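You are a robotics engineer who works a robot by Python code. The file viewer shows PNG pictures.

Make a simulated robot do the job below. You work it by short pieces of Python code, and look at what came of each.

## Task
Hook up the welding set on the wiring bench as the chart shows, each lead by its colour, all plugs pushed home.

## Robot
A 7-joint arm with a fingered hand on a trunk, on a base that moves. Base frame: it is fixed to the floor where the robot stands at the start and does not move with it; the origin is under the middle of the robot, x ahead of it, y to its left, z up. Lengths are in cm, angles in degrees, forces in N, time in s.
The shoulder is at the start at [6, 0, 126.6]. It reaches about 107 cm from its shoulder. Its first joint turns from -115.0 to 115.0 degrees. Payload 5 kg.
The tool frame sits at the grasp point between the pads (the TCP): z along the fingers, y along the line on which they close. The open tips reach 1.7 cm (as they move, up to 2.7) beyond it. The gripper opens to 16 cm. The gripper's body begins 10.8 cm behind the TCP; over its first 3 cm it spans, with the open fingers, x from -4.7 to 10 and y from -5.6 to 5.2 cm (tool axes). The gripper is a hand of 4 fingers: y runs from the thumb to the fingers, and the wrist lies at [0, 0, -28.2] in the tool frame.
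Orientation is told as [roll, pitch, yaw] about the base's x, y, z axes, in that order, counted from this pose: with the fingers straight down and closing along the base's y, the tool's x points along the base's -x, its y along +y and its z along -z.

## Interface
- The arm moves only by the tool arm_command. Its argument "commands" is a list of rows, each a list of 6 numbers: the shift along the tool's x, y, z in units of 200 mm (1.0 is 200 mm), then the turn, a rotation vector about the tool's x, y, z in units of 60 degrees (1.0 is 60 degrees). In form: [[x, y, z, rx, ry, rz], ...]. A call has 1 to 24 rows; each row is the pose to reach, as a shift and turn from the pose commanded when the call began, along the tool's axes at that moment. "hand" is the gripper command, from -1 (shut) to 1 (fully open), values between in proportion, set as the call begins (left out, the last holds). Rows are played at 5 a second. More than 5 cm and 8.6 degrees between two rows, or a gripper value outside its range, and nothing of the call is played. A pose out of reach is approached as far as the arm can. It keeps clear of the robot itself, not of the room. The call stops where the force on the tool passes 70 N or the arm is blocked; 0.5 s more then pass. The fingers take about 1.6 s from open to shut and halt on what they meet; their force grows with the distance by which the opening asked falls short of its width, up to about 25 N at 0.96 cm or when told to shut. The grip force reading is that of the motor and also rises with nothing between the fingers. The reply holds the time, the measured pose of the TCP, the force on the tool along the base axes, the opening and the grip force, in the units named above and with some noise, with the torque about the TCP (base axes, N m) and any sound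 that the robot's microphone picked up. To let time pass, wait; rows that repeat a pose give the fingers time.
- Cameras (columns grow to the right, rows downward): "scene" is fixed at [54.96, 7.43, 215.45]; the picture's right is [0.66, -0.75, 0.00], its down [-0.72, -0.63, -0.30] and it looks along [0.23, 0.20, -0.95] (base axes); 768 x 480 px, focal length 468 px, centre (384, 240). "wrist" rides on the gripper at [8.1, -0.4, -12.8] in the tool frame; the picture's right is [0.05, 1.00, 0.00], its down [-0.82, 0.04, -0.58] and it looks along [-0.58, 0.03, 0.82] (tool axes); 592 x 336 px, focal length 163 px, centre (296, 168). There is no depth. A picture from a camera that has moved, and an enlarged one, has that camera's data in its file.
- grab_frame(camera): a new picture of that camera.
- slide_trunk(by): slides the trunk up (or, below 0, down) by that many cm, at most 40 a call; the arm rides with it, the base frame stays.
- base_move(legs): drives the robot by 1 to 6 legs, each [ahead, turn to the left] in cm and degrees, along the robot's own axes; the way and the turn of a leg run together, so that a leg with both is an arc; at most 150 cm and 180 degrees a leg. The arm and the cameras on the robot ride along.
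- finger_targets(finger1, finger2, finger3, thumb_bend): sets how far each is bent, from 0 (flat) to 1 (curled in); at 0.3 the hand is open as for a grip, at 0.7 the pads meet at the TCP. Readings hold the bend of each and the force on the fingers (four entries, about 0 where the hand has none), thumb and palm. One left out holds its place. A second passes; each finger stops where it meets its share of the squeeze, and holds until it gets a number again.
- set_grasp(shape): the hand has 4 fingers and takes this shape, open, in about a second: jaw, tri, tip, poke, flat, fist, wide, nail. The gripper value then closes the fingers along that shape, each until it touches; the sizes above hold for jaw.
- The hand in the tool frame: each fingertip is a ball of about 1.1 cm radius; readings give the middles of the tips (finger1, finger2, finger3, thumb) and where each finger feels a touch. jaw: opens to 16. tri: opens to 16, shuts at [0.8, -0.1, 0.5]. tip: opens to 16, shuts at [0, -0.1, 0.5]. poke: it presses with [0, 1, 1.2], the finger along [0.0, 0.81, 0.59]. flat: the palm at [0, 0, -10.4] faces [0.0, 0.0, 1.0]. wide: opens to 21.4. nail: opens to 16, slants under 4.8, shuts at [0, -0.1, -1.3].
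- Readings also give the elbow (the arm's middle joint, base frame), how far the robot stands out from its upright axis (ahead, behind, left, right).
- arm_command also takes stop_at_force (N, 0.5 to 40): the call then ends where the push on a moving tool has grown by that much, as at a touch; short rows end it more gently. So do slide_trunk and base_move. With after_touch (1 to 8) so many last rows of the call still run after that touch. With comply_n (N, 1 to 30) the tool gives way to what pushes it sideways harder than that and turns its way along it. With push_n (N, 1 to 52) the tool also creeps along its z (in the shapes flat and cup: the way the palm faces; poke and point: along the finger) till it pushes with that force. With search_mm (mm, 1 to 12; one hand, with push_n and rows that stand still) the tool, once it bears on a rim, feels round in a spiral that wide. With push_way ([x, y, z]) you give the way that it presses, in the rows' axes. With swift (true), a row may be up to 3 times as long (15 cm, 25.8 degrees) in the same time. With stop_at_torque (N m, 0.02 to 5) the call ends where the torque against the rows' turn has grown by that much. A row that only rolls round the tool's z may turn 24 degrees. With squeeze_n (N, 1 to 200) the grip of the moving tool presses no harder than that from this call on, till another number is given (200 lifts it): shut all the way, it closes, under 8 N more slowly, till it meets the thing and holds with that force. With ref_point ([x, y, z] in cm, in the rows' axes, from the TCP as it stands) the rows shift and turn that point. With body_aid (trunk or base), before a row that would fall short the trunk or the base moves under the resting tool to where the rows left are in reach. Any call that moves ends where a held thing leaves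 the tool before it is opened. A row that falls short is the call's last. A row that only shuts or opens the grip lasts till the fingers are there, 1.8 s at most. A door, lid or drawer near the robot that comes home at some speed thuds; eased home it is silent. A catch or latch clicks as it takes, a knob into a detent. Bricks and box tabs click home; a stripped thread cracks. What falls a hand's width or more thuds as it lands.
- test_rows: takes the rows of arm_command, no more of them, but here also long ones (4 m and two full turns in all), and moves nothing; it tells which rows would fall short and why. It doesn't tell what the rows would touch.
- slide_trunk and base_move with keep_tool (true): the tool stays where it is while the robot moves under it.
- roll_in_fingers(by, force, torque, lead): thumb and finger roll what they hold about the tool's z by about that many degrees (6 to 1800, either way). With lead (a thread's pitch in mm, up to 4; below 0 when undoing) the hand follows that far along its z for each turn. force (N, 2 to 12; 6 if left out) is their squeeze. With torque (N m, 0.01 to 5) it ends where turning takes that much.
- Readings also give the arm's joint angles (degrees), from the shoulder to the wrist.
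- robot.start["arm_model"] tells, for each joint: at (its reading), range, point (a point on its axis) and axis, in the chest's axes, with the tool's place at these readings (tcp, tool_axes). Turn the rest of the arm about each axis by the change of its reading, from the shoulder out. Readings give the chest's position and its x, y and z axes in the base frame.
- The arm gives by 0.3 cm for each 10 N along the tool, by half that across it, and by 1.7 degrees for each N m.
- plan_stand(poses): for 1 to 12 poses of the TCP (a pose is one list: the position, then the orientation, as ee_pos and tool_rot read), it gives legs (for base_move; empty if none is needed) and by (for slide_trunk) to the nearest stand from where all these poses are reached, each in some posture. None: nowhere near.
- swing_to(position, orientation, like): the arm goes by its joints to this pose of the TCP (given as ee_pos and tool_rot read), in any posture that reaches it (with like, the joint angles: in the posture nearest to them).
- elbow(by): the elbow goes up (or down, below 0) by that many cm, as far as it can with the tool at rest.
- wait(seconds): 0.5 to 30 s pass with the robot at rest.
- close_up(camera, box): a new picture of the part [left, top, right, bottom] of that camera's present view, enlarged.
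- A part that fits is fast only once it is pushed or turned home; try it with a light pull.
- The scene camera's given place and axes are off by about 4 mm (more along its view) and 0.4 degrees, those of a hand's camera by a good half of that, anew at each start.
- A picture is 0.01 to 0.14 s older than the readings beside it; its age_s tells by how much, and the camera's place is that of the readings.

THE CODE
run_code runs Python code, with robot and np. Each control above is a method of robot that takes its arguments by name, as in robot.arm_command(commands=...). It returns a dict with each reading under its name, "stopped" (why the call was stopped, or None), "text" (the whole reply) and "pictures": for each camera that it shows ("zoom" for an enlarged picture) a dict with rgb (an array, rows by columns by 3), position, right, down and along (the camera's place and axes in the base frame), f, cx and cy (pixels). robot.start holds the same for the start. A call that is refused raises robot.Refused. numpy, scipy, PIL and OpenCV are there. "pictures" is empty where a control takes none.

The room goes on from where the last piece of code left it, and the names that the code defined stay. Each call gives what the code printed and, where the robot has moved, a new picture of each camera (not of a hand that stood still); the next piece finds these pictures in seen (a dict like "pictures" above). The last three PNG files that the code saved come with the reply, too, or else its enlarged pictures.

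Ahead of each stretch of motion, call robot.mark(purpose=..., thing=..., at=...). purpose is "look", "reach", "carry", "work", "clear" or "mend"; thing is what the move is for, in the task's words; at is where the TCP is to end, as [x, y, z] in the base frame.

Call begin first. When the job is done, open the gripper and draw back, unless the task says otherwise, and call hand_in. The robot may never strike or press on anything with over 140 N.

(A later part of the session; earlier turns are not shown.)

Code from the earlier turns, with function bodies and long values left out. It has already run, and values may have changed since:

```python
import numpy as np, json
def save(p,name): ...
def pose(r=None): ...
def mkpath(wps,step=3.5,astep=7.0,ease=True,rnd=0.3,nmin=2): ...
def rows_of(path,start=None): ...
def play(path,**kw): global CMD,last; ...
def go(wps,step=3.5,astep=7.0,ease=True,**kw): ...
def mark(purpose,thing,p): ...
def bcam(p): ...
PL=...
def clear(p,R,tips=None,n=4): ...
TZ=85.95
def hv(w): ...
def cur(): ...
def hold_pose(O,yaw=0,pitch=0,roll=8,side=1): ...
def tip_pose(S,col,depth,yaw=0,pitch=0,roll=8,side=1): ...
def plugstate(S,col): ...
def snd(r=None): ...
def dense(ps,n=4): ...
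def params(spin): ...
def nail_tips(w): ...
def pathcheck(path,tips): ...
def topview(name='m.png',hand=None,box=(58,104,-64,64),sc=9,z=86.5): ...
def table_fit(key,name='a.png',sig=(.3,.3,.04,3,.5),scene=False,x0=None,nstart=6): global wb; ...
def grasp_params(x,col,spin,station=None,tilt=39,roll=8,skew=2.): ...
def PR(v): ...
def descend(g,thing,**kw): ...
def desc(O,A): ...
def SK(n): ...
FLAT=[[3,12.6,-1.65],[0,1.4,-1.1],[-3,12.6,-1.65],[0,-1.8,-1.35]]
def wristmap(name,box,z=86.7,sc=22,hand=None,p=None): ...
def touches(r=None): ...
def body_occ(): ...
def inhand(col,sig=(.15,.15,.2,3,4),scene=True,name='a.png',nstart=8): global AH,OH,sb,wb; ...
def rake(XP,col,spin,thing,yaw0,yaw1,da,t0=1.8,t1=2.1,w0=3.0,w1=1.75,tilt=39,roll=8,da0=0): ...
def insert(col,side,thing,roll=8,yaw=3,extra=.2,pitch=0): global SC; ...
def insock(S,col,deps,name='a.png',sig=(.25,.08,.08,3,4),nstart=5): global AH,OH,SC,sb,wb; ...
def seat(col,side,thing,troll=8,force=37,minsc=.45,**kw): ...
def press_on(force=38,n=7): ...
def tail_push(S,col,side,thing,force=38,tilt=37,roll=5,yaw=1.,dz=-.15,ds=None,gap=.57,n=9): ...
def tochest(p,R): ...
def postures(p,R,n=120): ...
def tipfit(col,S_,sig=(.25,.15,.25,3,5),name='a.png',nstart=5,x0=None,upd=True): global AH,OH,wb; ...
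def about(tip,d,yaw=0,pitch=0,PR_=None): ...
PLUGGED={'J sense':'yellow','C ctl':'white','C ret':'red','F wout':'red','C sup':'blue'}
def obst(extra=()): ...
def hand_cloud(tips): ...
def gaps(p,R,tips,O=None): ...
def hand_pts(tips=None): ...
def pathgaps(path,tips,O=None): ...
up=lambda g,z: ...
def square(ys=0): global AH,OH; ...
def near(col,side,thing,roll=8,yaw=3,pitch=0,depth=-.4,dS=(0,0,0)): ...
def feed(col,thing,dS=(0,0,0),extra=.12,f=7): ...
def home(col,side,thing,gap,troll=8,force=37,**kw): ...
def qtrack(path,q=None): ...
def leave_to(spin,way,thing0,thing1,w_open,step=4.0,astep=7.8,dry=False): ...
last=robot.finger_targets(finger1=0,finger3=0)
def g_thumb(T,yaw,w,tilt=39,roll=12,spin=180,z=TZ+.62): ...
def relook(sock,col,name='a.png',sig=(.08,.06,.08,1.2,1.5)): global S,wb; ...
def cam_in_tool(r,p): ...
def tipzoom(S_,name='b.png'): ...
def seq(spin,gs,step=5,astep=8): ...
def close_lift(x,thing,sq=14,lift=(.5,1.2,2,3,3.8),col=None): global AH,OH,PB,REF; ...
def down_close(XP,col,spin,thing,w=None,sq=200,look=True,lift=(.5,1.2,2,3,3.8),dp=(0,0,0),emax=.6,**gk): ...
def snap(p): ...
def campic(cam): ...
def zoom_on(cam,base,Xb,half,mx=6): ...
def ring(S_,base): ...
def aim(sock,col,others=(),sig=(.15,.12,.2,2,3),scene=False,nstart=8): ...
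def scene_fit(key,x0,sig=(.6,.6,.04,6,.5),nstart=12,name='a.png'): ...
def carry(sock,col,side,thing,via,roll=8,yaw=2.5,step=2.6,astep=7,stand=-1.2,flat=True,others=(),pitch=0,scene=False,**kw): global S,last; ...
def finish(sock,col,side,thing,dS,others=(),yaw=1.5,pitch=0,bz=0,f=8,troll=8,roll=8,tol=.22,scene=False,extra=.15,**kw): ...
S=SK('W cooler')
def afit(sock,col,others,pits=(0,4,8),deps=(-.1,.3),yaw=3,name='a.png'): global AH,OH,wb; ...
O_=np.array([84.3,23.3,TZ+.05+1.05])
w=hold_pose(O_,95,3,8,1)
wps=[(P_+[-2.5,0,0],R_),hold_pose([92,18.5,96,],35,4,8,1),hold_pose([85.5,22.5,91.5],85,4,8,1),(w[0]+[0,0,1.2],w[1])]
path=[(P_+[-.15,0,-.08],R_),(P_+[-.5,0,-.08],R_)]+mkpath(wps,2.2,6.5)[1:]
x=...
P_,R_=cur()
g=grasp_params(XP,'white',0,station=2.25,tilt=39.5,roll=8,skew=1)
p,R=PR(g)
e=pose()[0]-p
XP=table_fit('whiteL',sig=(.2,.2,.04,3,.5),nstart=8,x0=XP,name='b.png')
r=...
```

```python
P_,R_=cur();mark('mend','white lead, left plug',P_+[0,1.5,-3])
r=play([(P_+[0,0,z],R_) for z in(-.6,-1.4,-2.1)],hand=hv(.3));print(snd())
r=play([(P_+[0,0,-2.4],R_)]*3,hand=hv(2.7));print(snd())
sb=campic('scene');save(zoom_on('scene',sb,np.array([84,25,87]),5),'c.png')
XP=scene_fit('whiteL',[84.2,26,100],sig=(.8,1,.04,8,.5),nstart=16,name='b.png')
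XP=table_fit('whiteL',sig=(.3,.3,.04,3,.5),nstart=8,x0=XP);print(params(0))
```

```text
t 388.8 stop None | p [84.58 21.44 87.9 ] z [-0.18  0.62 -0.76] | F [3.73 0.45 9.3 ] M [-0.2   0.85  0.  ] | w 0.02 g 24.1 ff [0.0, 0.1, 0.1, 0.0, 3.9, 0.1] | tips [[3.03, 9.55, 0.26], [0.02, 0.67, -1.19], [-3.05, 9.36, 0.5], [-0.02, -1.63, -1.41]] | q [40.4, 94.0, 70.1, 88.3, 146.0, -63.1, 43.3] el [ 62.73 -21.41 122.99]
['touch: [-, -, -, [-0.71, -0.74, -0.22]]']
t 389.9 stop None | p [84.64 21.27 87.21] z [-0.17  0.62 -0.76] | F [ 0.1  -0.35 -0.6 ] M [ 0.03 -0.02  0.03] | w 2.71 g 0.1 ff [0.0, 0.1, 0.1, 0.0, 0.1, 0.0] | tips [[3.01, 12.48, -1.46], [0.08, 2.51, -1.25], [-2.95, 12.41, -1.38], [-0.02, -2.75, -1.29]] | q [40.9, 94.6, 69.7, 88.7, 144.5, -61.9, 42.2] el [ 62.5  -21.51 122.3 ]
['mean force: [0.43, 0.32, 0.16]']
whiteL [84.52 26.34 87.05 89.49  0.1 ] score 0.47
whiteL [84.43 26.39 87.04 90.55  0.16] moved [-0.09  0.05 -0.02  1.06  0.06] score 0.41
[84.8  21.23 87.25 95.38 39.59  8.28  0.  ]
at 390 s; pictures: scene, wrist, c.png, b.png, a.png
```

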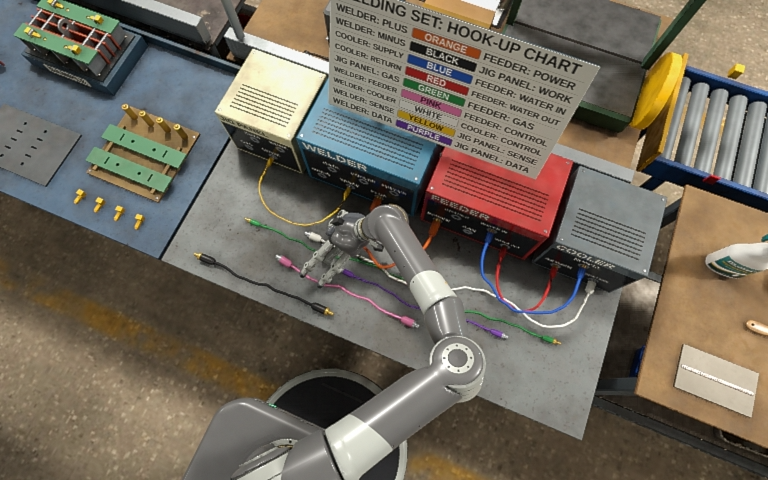

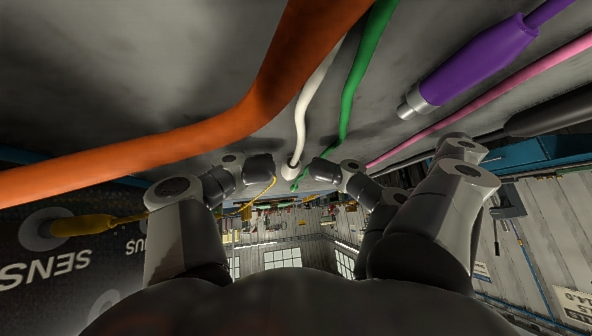

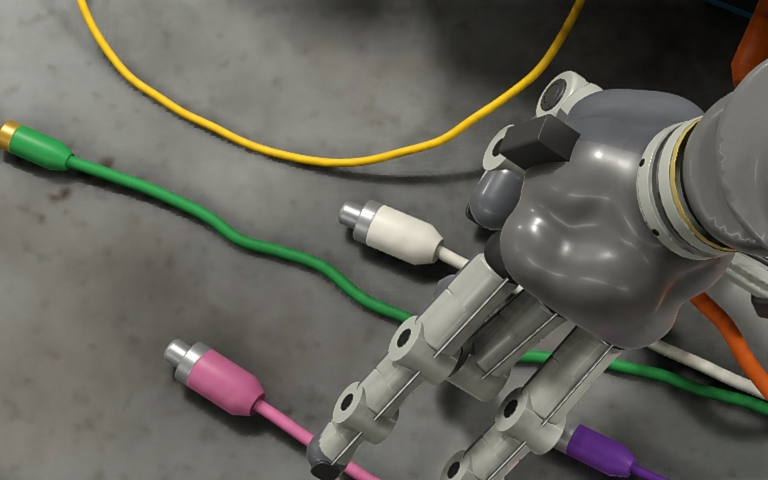

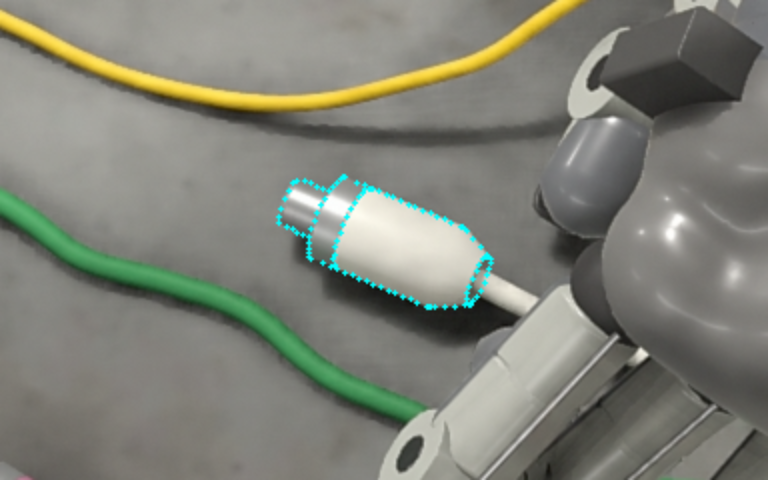

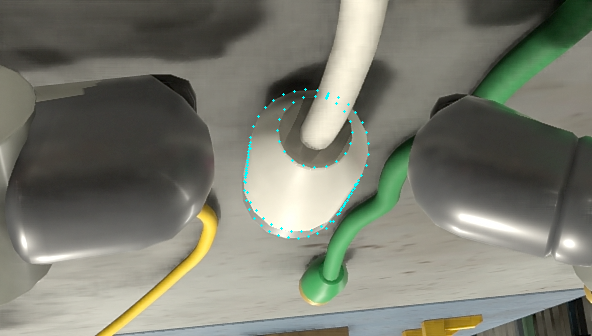

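```python
XP=np.array([84.46,26.37,87.05,90.2,0]);g=grasp_params(XP,'white',0,station=2.2,tilt=39.5,roll=8,skew=1);p,R=PR(g);print(gaps(p,R,nail_tips(2.7)))
r=go([(p+[0,-2.2,.5],R),(p+[0,0,.4],R)],step=.8,astep=3.5,ease=False)
r=go([(p+[0,0,-.5],R)],step=.3,ease=False,stop_at_force=3.5);print(snd());e=pose()[0]-p;print(' above plan by',e)
XP=table_fit('whiteL',sig=(.2,.2,.04,3,.5),nstart=8,x0=XP,name='b.png');print(params(0))
```

```text
plugs -1.24 thh1 | panel 8.05 thh1 | table -0.05 thn+
t 391.1 stop None | p [84.37 24.11 86.87] z [-0.13  0.63 -0.76] | F [ 0.25 -0.19 -0.5 ] M [ 0.01 -0.    0.  ] | w 2.77 g 0.0 ff [0.1, 0.0, 0.1, 0.0, 0.1, 0.0] | tips [[3.01, 12.48, -1.46], [-0.04, 2.37, -1.2], [-2.94, 12.29, -1.28], [-0.02, -2.75, -1.29]] | q [39.1, 93.6, 68.3, 91.4, 141.0, -54.5, 46.7] el [ 63.43 -20.98 123.2 ]
t 392.2 stop stopped in row 3: the force on the tool changed by as much as was asked; the commanded pose now lies on the row's line, as far along as the tool got | p [84.54 24.21 86.64] z [-0.11  0.63 -0.77] | F [ 0.16 -0.47  1.7 ] M [-0.02 -0.06 -0.03] | w 2.76 g 0.0 ff [0.1, 0.0, 0.0, 0.1, 2.0, 0.0] | tips [[3.01, 12.48, -1.46], [-0.04, 2.37, -1.2], [-2.94, 12.29, -1.28], [-0.03, -2.62, -1.37]] | q [39.2, 93.5, 67.9, 91.9, 139.9, -53.3, 46.6] el [ 63.43 -20.98 123.2 ]
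['touch: [-, -, -, [0.73, -2.81, -0.22]]', "stopped in row 3: the force on the tool changed by as much as was asked; the commanded pose now lies on the row's line, as far along as the tool got"]
 above plan by [ 0.23 -0.01  0.11]
whiteL [84.59 26.48 86.95 89.6   0.13] moved [ 0.13  0.11 -0.1  -0.6   0.13] score 0.37
[84.69 24.16 86.68 91.25 39.3   7.46  0.  ]
at 392 s; pictures: scene, wrist, b.png
```

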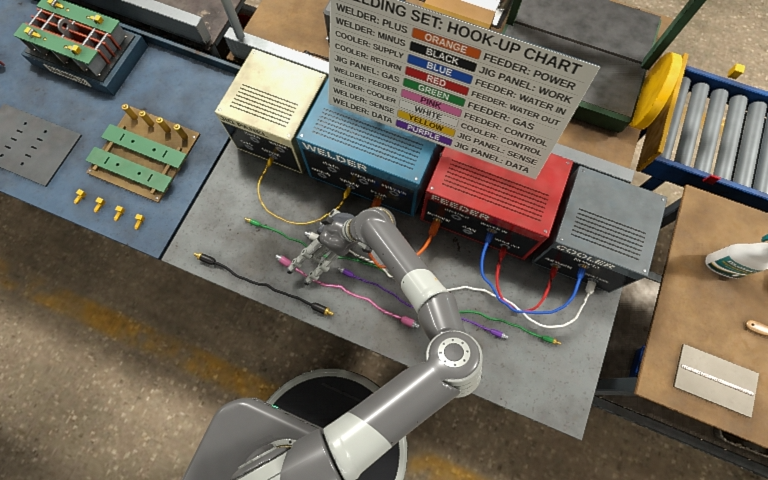

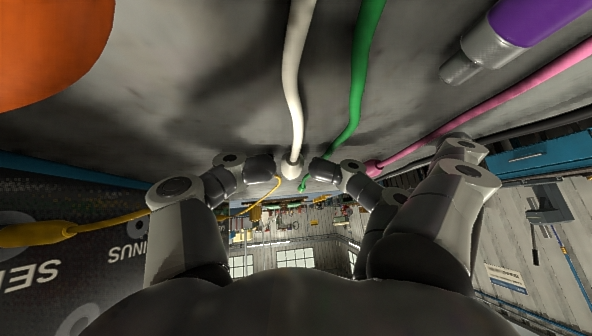

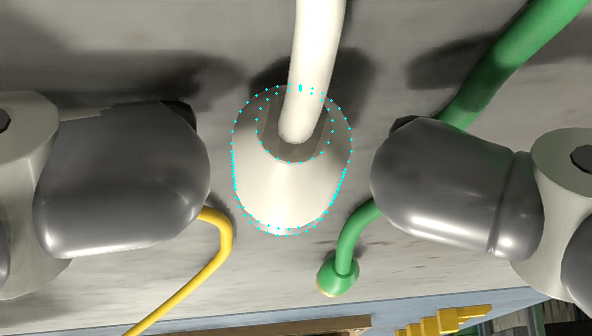

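```python
r=close_lift(XP+[0,0,.08,1,0],'white lead, left plug',200,lift=(.5,1.2,2,3),col='white');print(snd());x=inhand('white',sig=(.25,.25,.2,3,3),scene=False)
```

```text
t 393.5 stop None | p [84.32 24.19 86.53] z [-0.12  0.63 -0.77] | F [-0.25 -0.13  2.6 ] M [-0.1   0.27  0.01] | w 1.38 g 17.9 ff [0.0, 8.8, 0.0, 0.0, 9.3, 0.0] | tips [[2.97, 11.87, -0.88], [-0.04, 1.55, -1.23], [-2.95, 11.32, -0.46], [0.01, -2.06, -1.39]] | q [39.1, 93.5, 67.9, 91.7, 140.3, -53.7, 46.7] el [ 63.05 -20.93 123.16]
['mean force: [-0.07, -0.31, 1.06]', 'touch: [-, [0.08, 0.94, -0.92], -, [0.15, -1.04, -1.14]]']
 on bench [84.43 26.57 86.84 92.54  0.88] score 0.30 z-true -0.21
t 395.3 stop None | p [84.39 24.1  89.71] z [-0.12  0.63 -0.77] | F [ 0.06  0.19 -1.3 ] M [0.04 0.03 0.02] | w 1.1 g 11.3 ff [0.1, 11.0, 0.0, 0.0, 11.6, 0.0] | tips [[3.07, 9.46, 0.45], [-0.01, 1.62, -1.17], [-3.08, 9.33, 0.49], [0.05, -1.98, -1.24]] | q [39.9, 90.5, 69.2, 94.1, 141.8, -54.2, 48.3] el [ 63.11 -21.31 125.09]
['touch: [-, [0.06, 0.93, -0.74], -, [0.1, -1.11, -1.03]]']
plug [84.53 26.43 89.96 89.64  0.63] score 0.29 n 1
 in hand: O [-1.98 -0.15  1.26] tilt 38.4 yslope -1.5 axis at x=0: [ 0.   -0.09 -0.3 ] station -2.52
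at 395 s; pictures: scene, wrist, a.png
```

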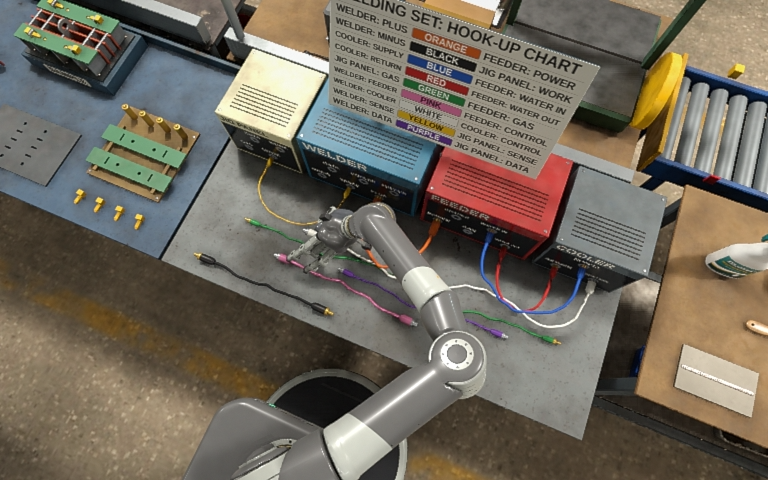

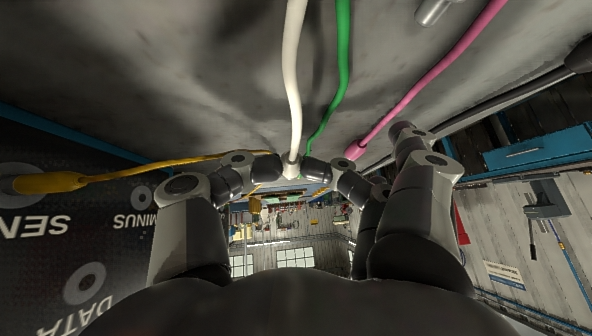

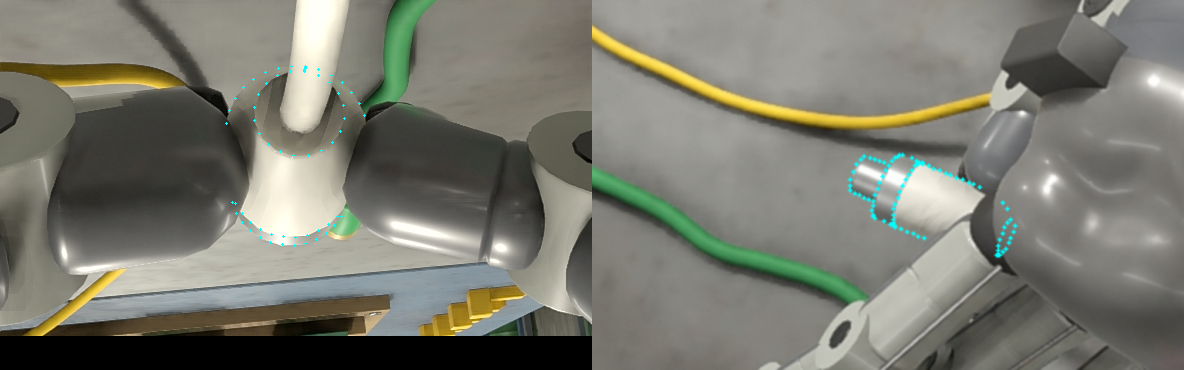

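```python
via=[[86,25,93.8,75],[92,19.3,97.3,30]]
S=SK('W cooler');path=mkpath([hold_pose(v[:3],v[3],0,8,1) for v in via]+[tip_pose(S,'white',-1.2,1.5,0,8,1)],2.8,7);qtrack(path);print(robot.test_rows(commands=rows_of(path))['text'].split('\n')[0])
dS=carry('W cooler','white',1,'white lead, left plug',via=via,yaw=1,pitch=-1.5,others=['W data','W minus','W feeder'],step=2.6)
```

```text
q7 51..103 end [-15.  42.  -2. 111. 173.  15. 103.] min|q6| 4
every row is in reach
 rows 15 | plugs (2.26, 'thh2-thh1', 0) | panel (2.66, 'f3', 14) | table (4.11, 'f2n+', 0)
t 399.8 stop None | p [97.11 15.92 97.77] z [ 0.59  0.14 -0.79] | F [ 0.47 -0.16 -0.7 ] M [0.   0.   0.03] | w 13.36 g 10.3 ff [0.0, 10.3, 0.0, 0.0, 10.6, 0.0] | tips [[3.02, 12.62, -1.53], [-0.01, 1.62, -1.17], [-3.04, 12.44, -1.44], [0.05, -1.98, -1.24]] | q [-18.3, 42.2, -6.3, 110.5, 160.3, 12.4, 119.9] el [ 58.46   9.36 153.19]
['touch: [-, [0.08, 0.85, -0.72], -, [0.17, -1.05, -0.94]]']
plug [99.36 15.84 97.91  0.99 -1.3 ] score 0.40 n 1
 in hand: O [-1.9  -0.14  1.22] tilt 37.9 yslope -1.3 axis at x=0: [ 0.   -0.09 -0.26] station -2.41
   W data [ 0.12  0.06 -0.07] inl 0.79
   W minus [ 0.02  0.01 -0.05] inl 1.00
  dS [ 0.07  0.03 -0.06]
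 tip-socket [-1.29 -0.12  0.01] yaw,pitch [ 0.99 -1.3 ]
at 400 s; pictures: scene, wrist, a.png
```

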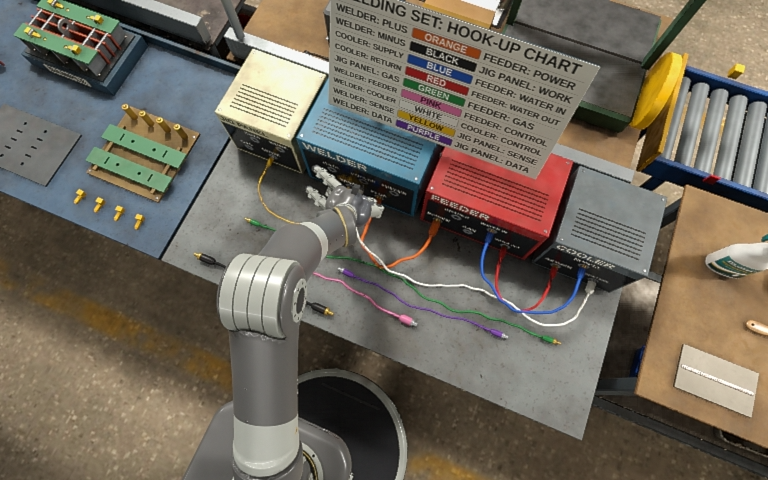

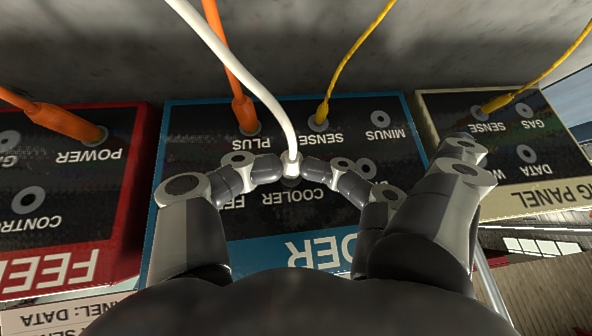

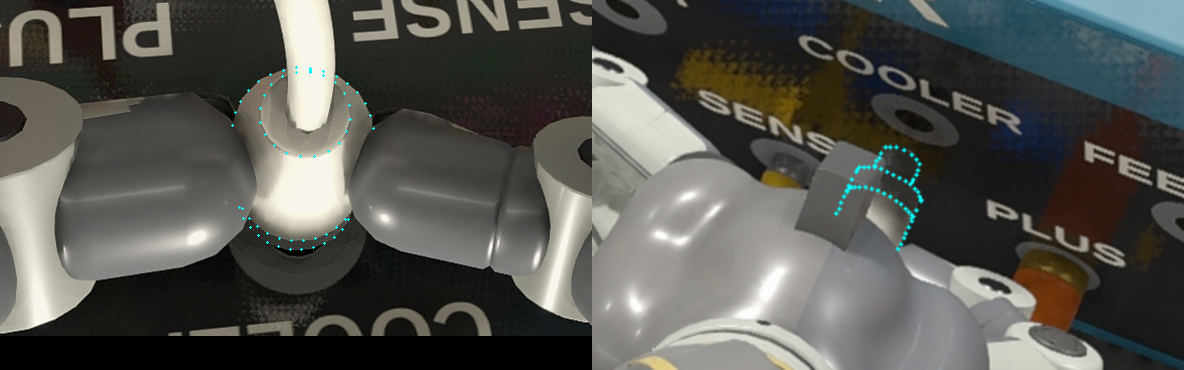

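```python
r=near('white',1,'white lead, left plug',yaw=1,pitch=-1,depth=-.38,dS=dS+[0,0,.05])
dS=aim('W cooler','white',['W data','W minus']);t=plugstate(S+dS+[0,0,.05],'white');print(gaps(pose()[0]+[1.1,0,0],pose()[1],last['fingertips']))
if np.abs(t[1:]).max()<.2:
    P_,R_=cur();e=-t*[0,1,1]*.9
    r=play([(P_+e+[d_-t[0],0,0],R_) for d_ in(-.2,-.05,.1,.3,.5,.7,.8)],stop_at_force=8);print(snd())
    x,dS=afit('W cooler','white',['W data','W minus'],deps=(.1,.6),pits=(-1,4),yaw=1);tipzoom(S,'b.png')
```

```text
t 400.9 stop None | p [97.77 16.06 97.6 ] z [ 0.6   0.13 -0.79] | F [ 0.7  -0.12  0.2 ] M [ 0.06 -0.01  0.02] | w 13.36 g 10.3 ff [0.0, 10.3, 0.0, 0.0, 10.5, 0.1] | tips [[3.02, 12.62, -1.53], [-0.01, 1.62, -1.17], [-3.04, 12.44, -1.44], [0.05, -1.98, -1.24]] | q [-20.4, 43.4, -8.8, 108.9, 155.3, 12.2, 126.0] el [ 58.57  10.52 152.52]
 tip-socket [-0.63  0.03 -0.19] yaw,pitch [ 1.18 -0.93]
plug [100.01  15.98  97.76   1.06  -0.88] score 0.40 n 1
 in hand: O [-1.89 -0.15  1.2 ] tilt 37.8 yslope -1.4 axis at x=0: [ 0.   -0.09 -0.26] station -2.40
   W data [-0.09  0.11 -0.03] inl 0.92
   W minus [-0.15  0.1  -0.01] inl 1.00
  dS [-0.12  0.1  -0.02]
 tip-socket [-0.45 -0.05 -0.17] yaw,pitch [ 1.06 -0.88]
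 tip-socket [-0.45 -0.05 -0.22] yaw,pitch [ 1.06 -0.88]
plugs 5.15 thh2 | panel 0.67 f3 | table 10.98 thn+
at 401 s; pictures: scene, wrist, a.png
```

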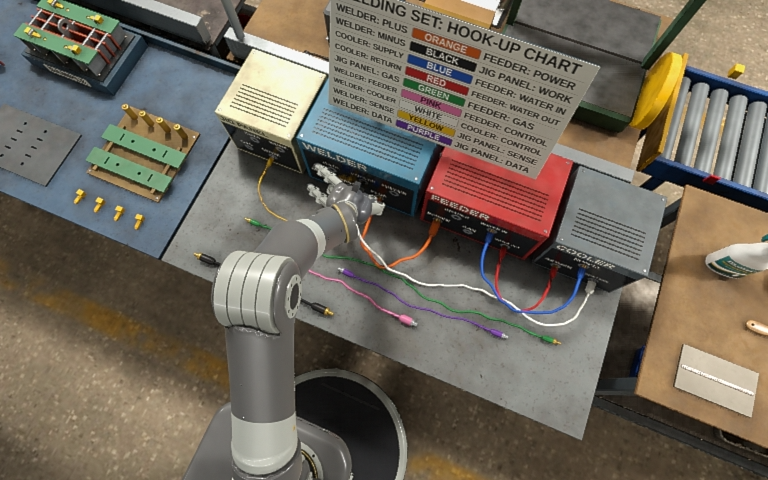

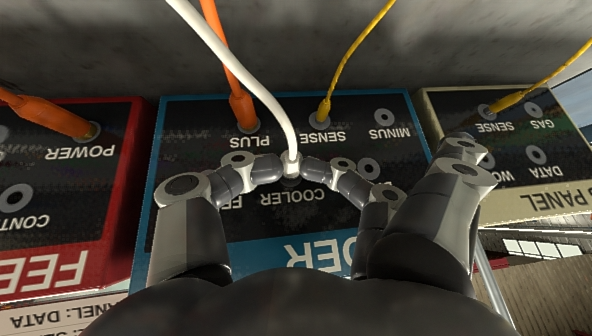

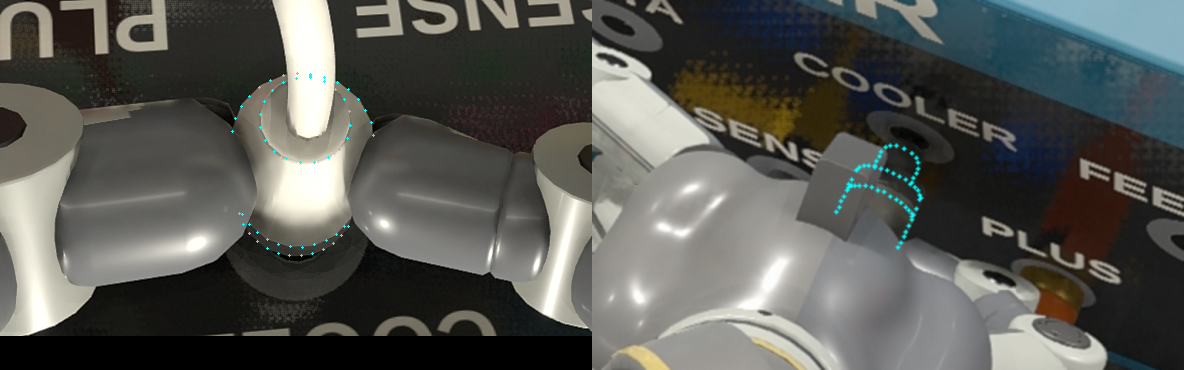

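```python
P_,R_=cur();w=(P_+[.15,.04,.22],R_);r=play([w,w])
dS=aim('W cooler','white',['W data','W minus']);t=plugstate(S+dS+[0,-.02,.04],'white')
if np.abs(t[1:]).max()<.15:
    P_,R_=cur();e=-t*[0,1,1]*.9
    r=play([(P_+e+[d_-t[0],0,0],R_) for d_ in(-.15,0,.15,.3,.5,.7,.8)],stop_at_force=8);print(snd())
    x,dS=afit('W cooler','white',['W data','W minus'],deps=(.1,.6),pits=(-1,4),yaw=1);tipzoom(S,'b.png')
```

```text
t 401.5 stop None | p [98.02 16.15 97.8 ] z [ 0.6   0.13 -0.79] | F [ 0.03  0.73 -0.3 ] M [0.04 0.03 0.02] | w 13.36 g 10.3 ff [0.0, 10.2, 0.0, 0.0, 10.5, 0.0] | tips [[3.02, 12.62, -1.53], [-0.01, 1.62, -1.17], [-3.04, 12.44, -1.44], [0.05, -1.98, -1.24]] | q [-20.2, 43.3, -8.6, 108.6, 155.3, 11.7, 126.1] el [ 58.89  10.05 152.77]
plug [100.28  16.08  97.95   1.11  -0.69] score 0.41 n 1
 in hand: O [-1.91 -0.14  1.22] tilt 37.6 yslope -1.3 axis at x=0: [ 0.   -0.09 -0.25] station -2.41
   W data [-0.07  0.1  -0.07] inl 1.00
   W minus [-0.13  0.1  -0.05] inl 1.00
  dS [-0.1   0.1  -0.06]
 tip-socket [-0.19  0.06  0.08] yaw,pitch [ 1.11 -0.69]
 tip-socket [-0.19  0.08  0.04] yaw,pitch [ 1.11 -0.69]
t 403.4 stop None | p [98.78 15.97 97.86] z [ 0.6   0.13 -0.79] | F [-4.97  1.22  0.5 ] M [-0.03 -0.06  0.03] | w 13.36 g 11.7 ff [0.0, 11.8, 0.1, 0.0, 11.1, 0.1] | tips [[3.02, 12.62, -1.53], [-0.01, 1.62, -1.17], [-3.04, 12.44, -1.44], [0.05, -1.98, -1.24]] | q [-21.6, 44.0, -10.7, 107.3, 146.9, 11.6, 135.4] el [ 58.8   10.94 151.89]
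['touch: [-, [-0.04, 0.88, -0.6], -, [0.1, -1.06, -0.83]]']
0.41 [101.01  15.91  97.98   1.21  -1.56] tip [ 0.35 -0.02  0.02]
0.41 [100.93  15.9   98.     1.1   -1.69] tip [ 0.27 -0.03  0.04]
0.39 [101.16  15.92  97.96   1.15  -0.25] tip [ 0.5  -0.01  0.03]
 in hand: O [-1.85 -0.13  1.23] tilt 38.5 yslope -1.2 axis at x=0: [ 0.   -0.08 -0.24] station -2.37
 dS [ 0.08  0.01 -0.  ] 2
at 403 s; pictures: scene, wrist, a.png, b.png
```

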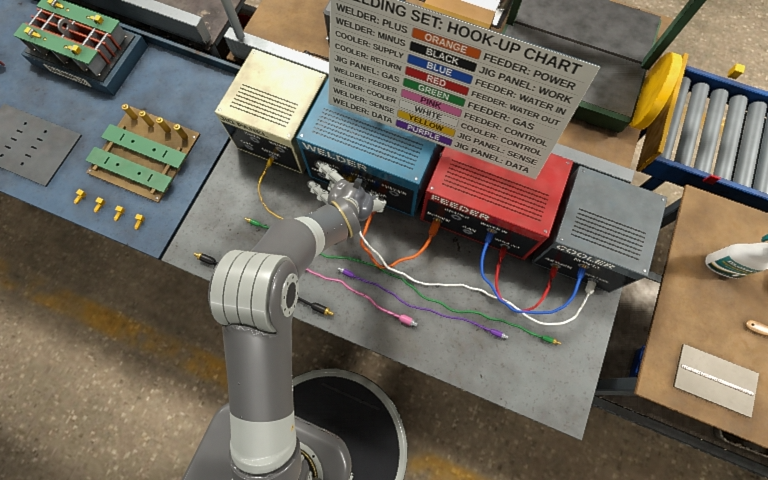

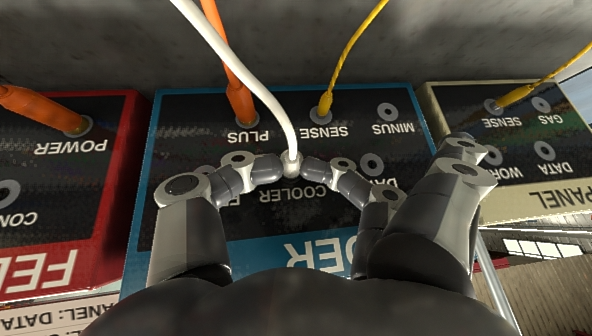

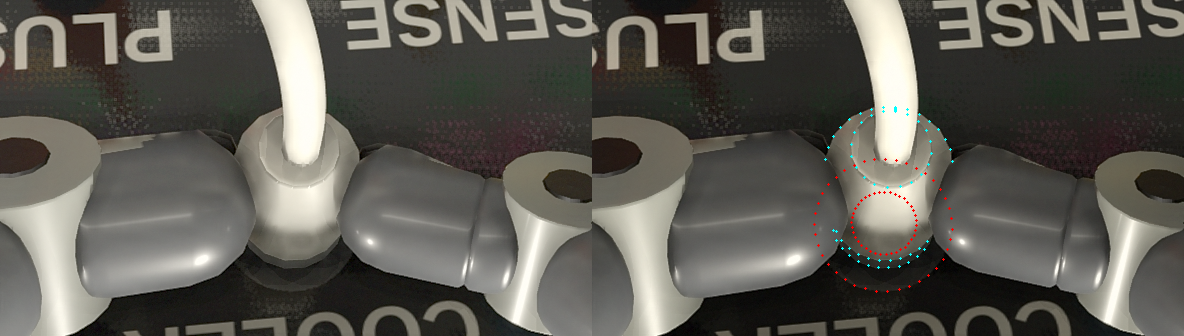

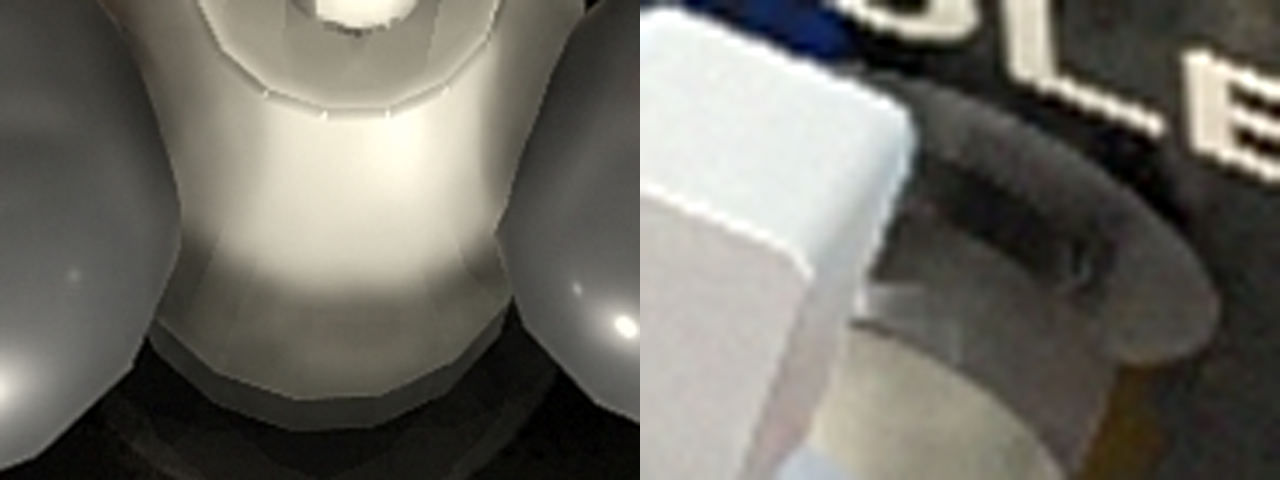

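```python
P_,R_=cur();r=play([(P_+[.2,.02,0],R_)]*2,stop_at_force=8);print(snd())
ok=home('white',1,'white lead, left plug',.45);tipzoom(S,'b.png')
```

```text
t 404.0 stop None | p [98.8  16.01 97.86] z [ 0.6   0.13 -0.79] | F [-8.47 -0.46  0.2 ] M [ 0.01 -0.03  0.02] | w 13.36 g 11.5 ff [0.0, 12.2, 0.0, 0.0, 12.0, 0.0] | tips [[3.02, 12.62, -1.53], [-0.01, 1.62, -1.17], [-3.04, 12.44, -1.44], [0.05, -1.98, -1.24]] | q [-21.5, 44.1, -10.6, 107.0, 146.9, 11.3, 135.5] el [ 58.87  10.71 152.05]
['touch: [-, [0.0, 0.93, -0.55], -, [0.06, -1.16, -0.78]]']
t 405.5 stop None | p [96.55 15.99 96.82] z [ 0.6   0.12 -0.79] | F [-0.25  0.82  0.2 ] M [ 0.02 -0.01  0.01] | w 2.7 g 0.1 ff [0.1, 0.0, 0.1, 0.1, 0.1, 0.0] | tips [[3.02, 12.47, -1.54], [0.01, 2.46, -1.14], [-3.04, 12.44, -1.44], [-0.04, -2.53, -1.45]] | q [-26.5, 44.1, -15.2, 111.2, 150.1, 15.7, 134.0] el [ 58.1   12.94 152.13]
 off by [-0.11  0.18 -0.04]
t 409.6 stop None | p [97.39 16.19 96.55] z [ 0.6   0.12 -0.79] | F [-37.54   1.78  -0.6 ] M [-0.03 -0.35 -0.14] | w 0.2 g 24.9 ff [0.0, 14.2, 0.0, 0.0, 19.0, 0.1] | tips [[2.95, 9.46, 0.41], [-0.02, 0.88, -1.37], [-2.94, 10.13, 0.26], [0.01, -1.27, -1.61]] | q [-25.0, 45.4, -13.7, 108.4, 149.5, 13.5, 134.8] el [ 58.75  12.81 151.46]
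['mean force: [-35.31, -9.86, 0.2]', 'touch: [-, [-0.8, 0.3, -0.94], -, [-0.72, -0.41, -0.53]]', 'heard: snap']
gap 0.00 score 0.47 [(0.34, 0.42), (0.0, 0.47)]
 tip-socket [ 1.05  0.04 -0.01] yaw,pitch [ 0.64 -0.02]
SNAP
at 410 s; pictures: scene, wrist, a.png, b.png
```

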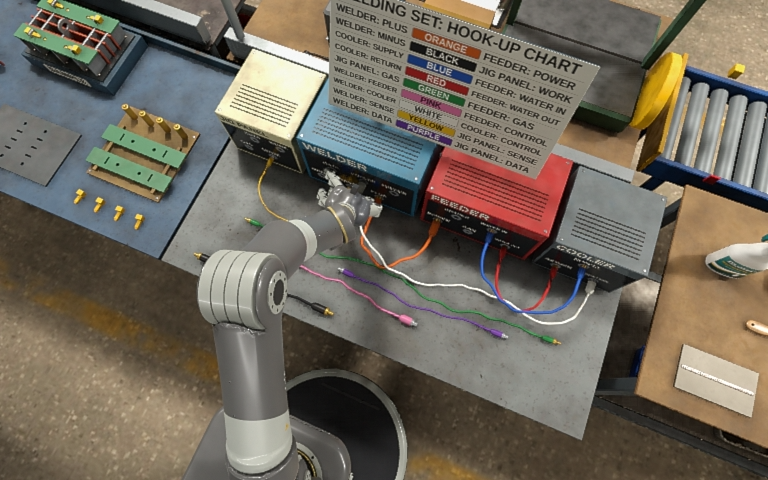

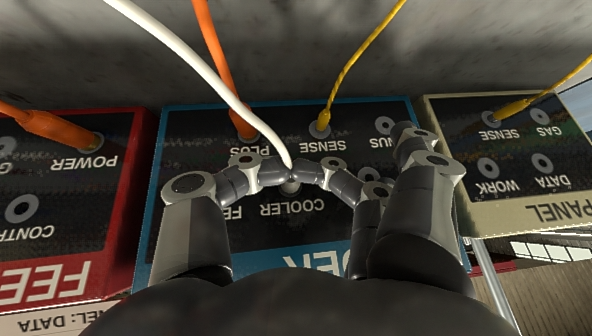

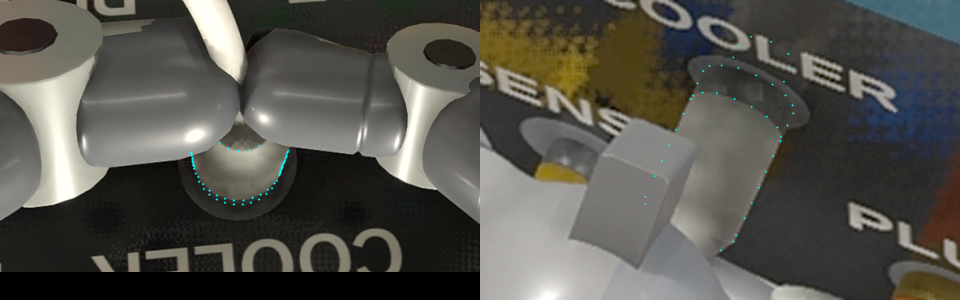

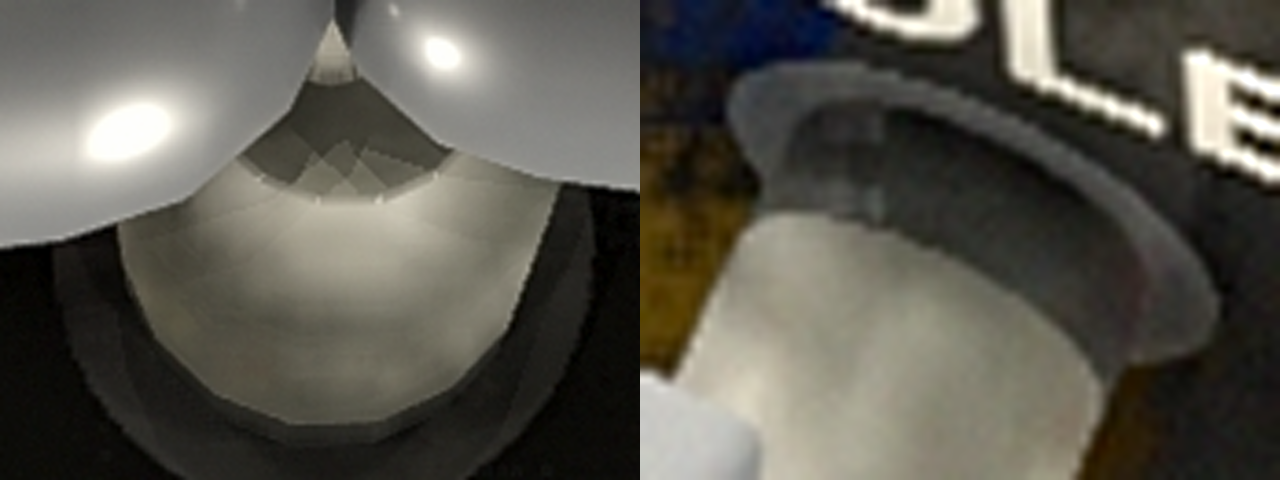

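```python
PLUGGED['W cooler']='white'
topview('m.png',box=(60,104,-60,62),sc=10)
XP=scene_fit('greenL',PL['greenL'])
```

```text
greenL [81.81 44.41 86.74 88.57 -0.01] score 0.63
at 410 s; pictures: m.png, a.png
```

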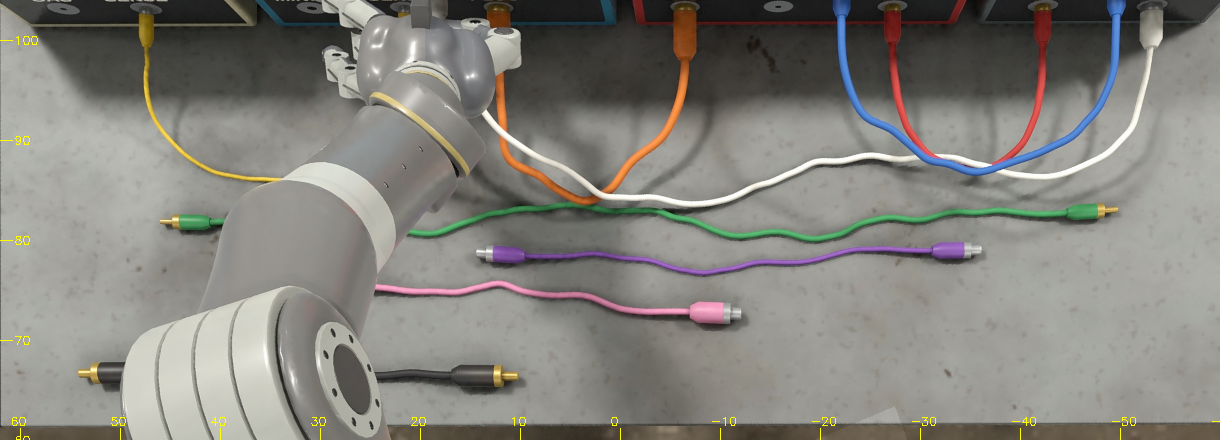

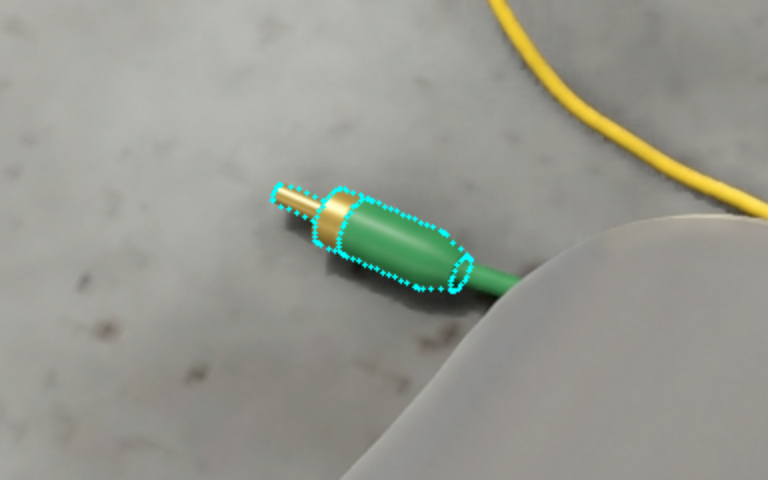

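```python
g=grasp_params(XP,'green',0,station=2.2,tilt=38,roll=7,skew=1);print(g)
way=[[88,22,101,25,35,8,0],[82,38,95.5,80,38,8,0],list(up(g,3.8))]
seq(0,way+[g]);nxt=[[83,52,97,85,38,8,0],[85,63,104,75,38,8,0],[89,57,95,30,38,8,0],[99,53.4,91,2,38,8,0]]
seq(0,way+[g]+nxt[:2]);seq(0,way+[g]+nxt)
o=postures(*PR(np.array(nxt[-1],float)),n=100)
```

```text
[81.75 42.21 86.57 89.57 38.    7.    0.  ]
 q7 131..154 end [-11.  65.  18.  88.  39.  35. 149.] min|q6| 11
   every row is in reach
 q7 131..193 end [-40.  57.   2.  68.  36.  41. 193.] min|q6| 11
   every row is in reach
 q7 131..283 end [-69.  87. -60.  57.  56.  33. 283.] min|q6| 6
   every row is in reach
   [ -41.   73.    5.   57.  129.  -31. -171.] el [34. 25.  8.] margin 1
   [ -30.   76.   30.   57.  105.  -44. -161.] el [38. 21.  6.] margin 11
   [ -18.   90.   65.   57.   81.  -65. -160.] el [42. 15. -1.] margin 12
   [ -15.  104.   92.   57.   63.  -79. -165.] el [41. 13. -9.] margin 7
   [ -59.  127. -147.   57.  -17.  -80.  146.] el [ 25.  27. -20.] margin 0
   [-73. 101. -86.  57. -72. -50. 121.] el [21. 35. -8.] margin 39
   [ -69.   87.  -60.   57. -107.  -33.  121.] el [23. 35. -0.] margin 43
   [ -59.   77.  -31.   57. -164.  -23.  146.] el [28. 32.  6.] margin 0
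   [-52.  74. -17.  57. 164. -23. 167.] el [30. 29.  7.] margin 0
   [-73. 108. -99.  57.  90.  57. -86.] el [ 21.  34. -11.] margin 39
   [-69.  87. -60.  57.  56.  33. -77.] el [23. 35. -0.] margin 43
   [-60.  78. -34.  57.  11.  23. -49.] el [27. 32.  5.] margin 52
   [-51.  74. -15.  57. -32.  24. -22.] el [31. 29.  7.] margin 55
   [ -28.   78.   35.   57. -103.   47.   -5.] el [39. 20.  5.] margin 55
   [ -15.  106.   95.   57. -164.   80.  -32.] el [ 41.  13. -10.] margin 0
   [-28. 127. 147.  57. 153.  90. -59.] el [ 34.  18. -20.] margin 0
at 410 s; pictures: scene, wrist
```

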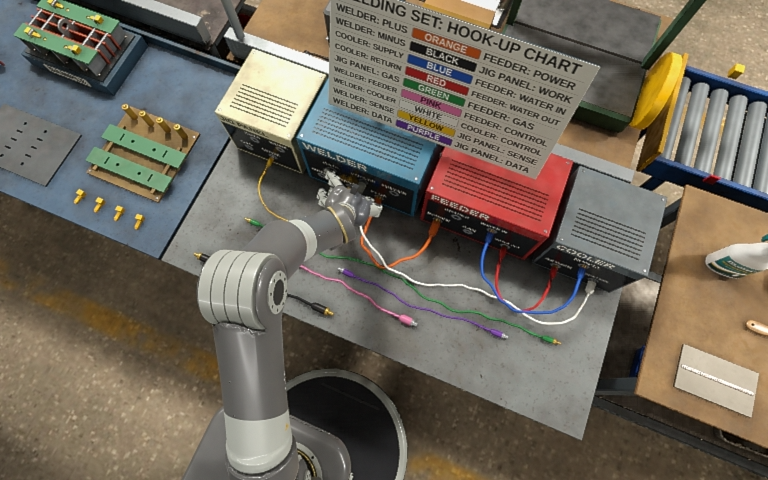

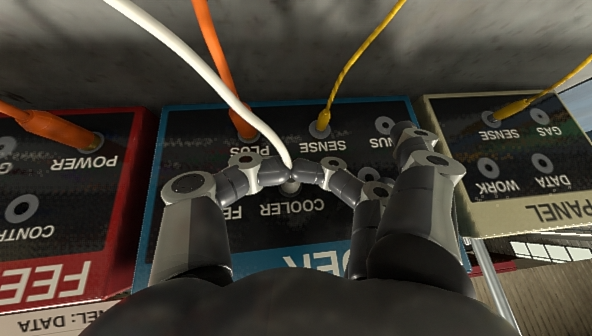

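```python
g=grasp_params(XP,'green',180,station=2.2,tilt=40.5,roll=8,skew=1);g[6]=-180;print(g)
way=[[86,22,102,20,28,4,-45],[82,36,99,70,33,-4,-135],list(up(g,3.8))]
nxt=[[83,52,97,85,40,-8,-180],[85,63,104,75,40,-8,-180],[89,57,95,30,40,-8,-180],[99,53.4,91,-2,40,-8,-180]]
seq(0,way+[g]);seq(0,way+[g]+nxt)
r=leave_to(0,way,'white lead, left plug','green lead, left plug',1.7,astep=8.1)
XP=table_fit('greenL',sig=(.3,.3,.04,3,.5),nstart=10)
g=grasp_params(XP,'green',180,station=2.2,tilt=40.5,roll=8,skew=1);W=clear(*PR(g),tips=nail_tips(1.7));wristmap('b.png',(72,100,28,56),sc=24,hand=[W])
```

```text
[  81.75   42.21   86.57   87.57   40.5    -8.   -180.  ]
 q7 -92..132 end [ 15.  81.  54. 100.  93. -14. -92.] min|q6| 1
   would fall short: row 17, 18, 19, 20, 21, 22, 23, 24 (row 17: joint 5, 7 at its end (1 is at the shoulder); short by 0.5 cm and 152.0 degrees; another posture of the arm reaches the last pose; with body_aid the robot looks for a place from which the rows are in reach)
 q7 -92..132 end [-39.  87.  32.  34. 117. -68.   9.] min|q6| 1
   would fall short: row 12, 13, 14, 15, 16, 17, 18, 19, 20, 21, 22, 23, 24 (row 12: joint 5, 7 at its end (1 is at the shoulder); short by 0.8 cm and 151.0 degrees; another posture of the arm reaches the last pose; with body_aid the robot looks for a place from which the rows are in reach)
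 rows 33 | plugs (1.1, 'thn+', 0) | panel (6.27, 'f1', 29) | table (3.8, 'thn-', 32)
 q7 -94..135 end [ 17.  78.  57. 102.  98. -17. -94.] min|q6| 2
t 412.8 stop None | p [ 86.46  23.66 101.97] z [ 0.42  0.26 -0.87] | F [-0.16 -0.16  0.9 ] M [-0.01  0.    0.  ] | w 1.73 g 0.0 ff [0.1, 0.0, 0.0, 0.1, 0.0, 0.0] | tips [[3.0, 12.33, -1.33], [0.03, 1.85, -1.18], [-3.09, 12.5, -1.52], [-0.02, -2.11, -1.39]] | q [-0.6, 32.5, 22.2, 119.5, 102.3, -5.1, 104.8] el [ 54.89   2.35 157.96]
t 418.1 stop None | p [82.12 42.24 90.28] z [ 0.13  0.65 -0.75] | F [ 0.7  -0.12 -0.2 ] M [-0.   -0.01  0.02] | w 1.73 g 0.1 ff [0.0, 0.1, 0.0, 0.0, 0.1, 0.0] | tips [[3.0, 12.33, -1.33], [0.03, 1.85, -1.18], [-3.09, 12.5, -1.52], [-0.02, -2.11, -1.39]] | q [7.4, 66.6, 42.8, 102.7, -0.1, 2.2, 5.5] el [ 67.9   -1.37 139.74]
[]
greenL [81.83 44.46 86.7  88.95  0.19] moved [ 0.02  0.05 -0.04  0.38  0.19] score 0.61
 panel: [(6.34, 'f3'), (6.72, 'f1'), (8.65, 'f32'), (9.03, 'f12')]  table: [(0.0, 'thn-'), (0.15, 'f2n-'), (0.19, 'thh2'), (0.29, 'th'), (0.41, 'f3')]
at 418 s; pictures: scene, wrist, a.png, b.png
```

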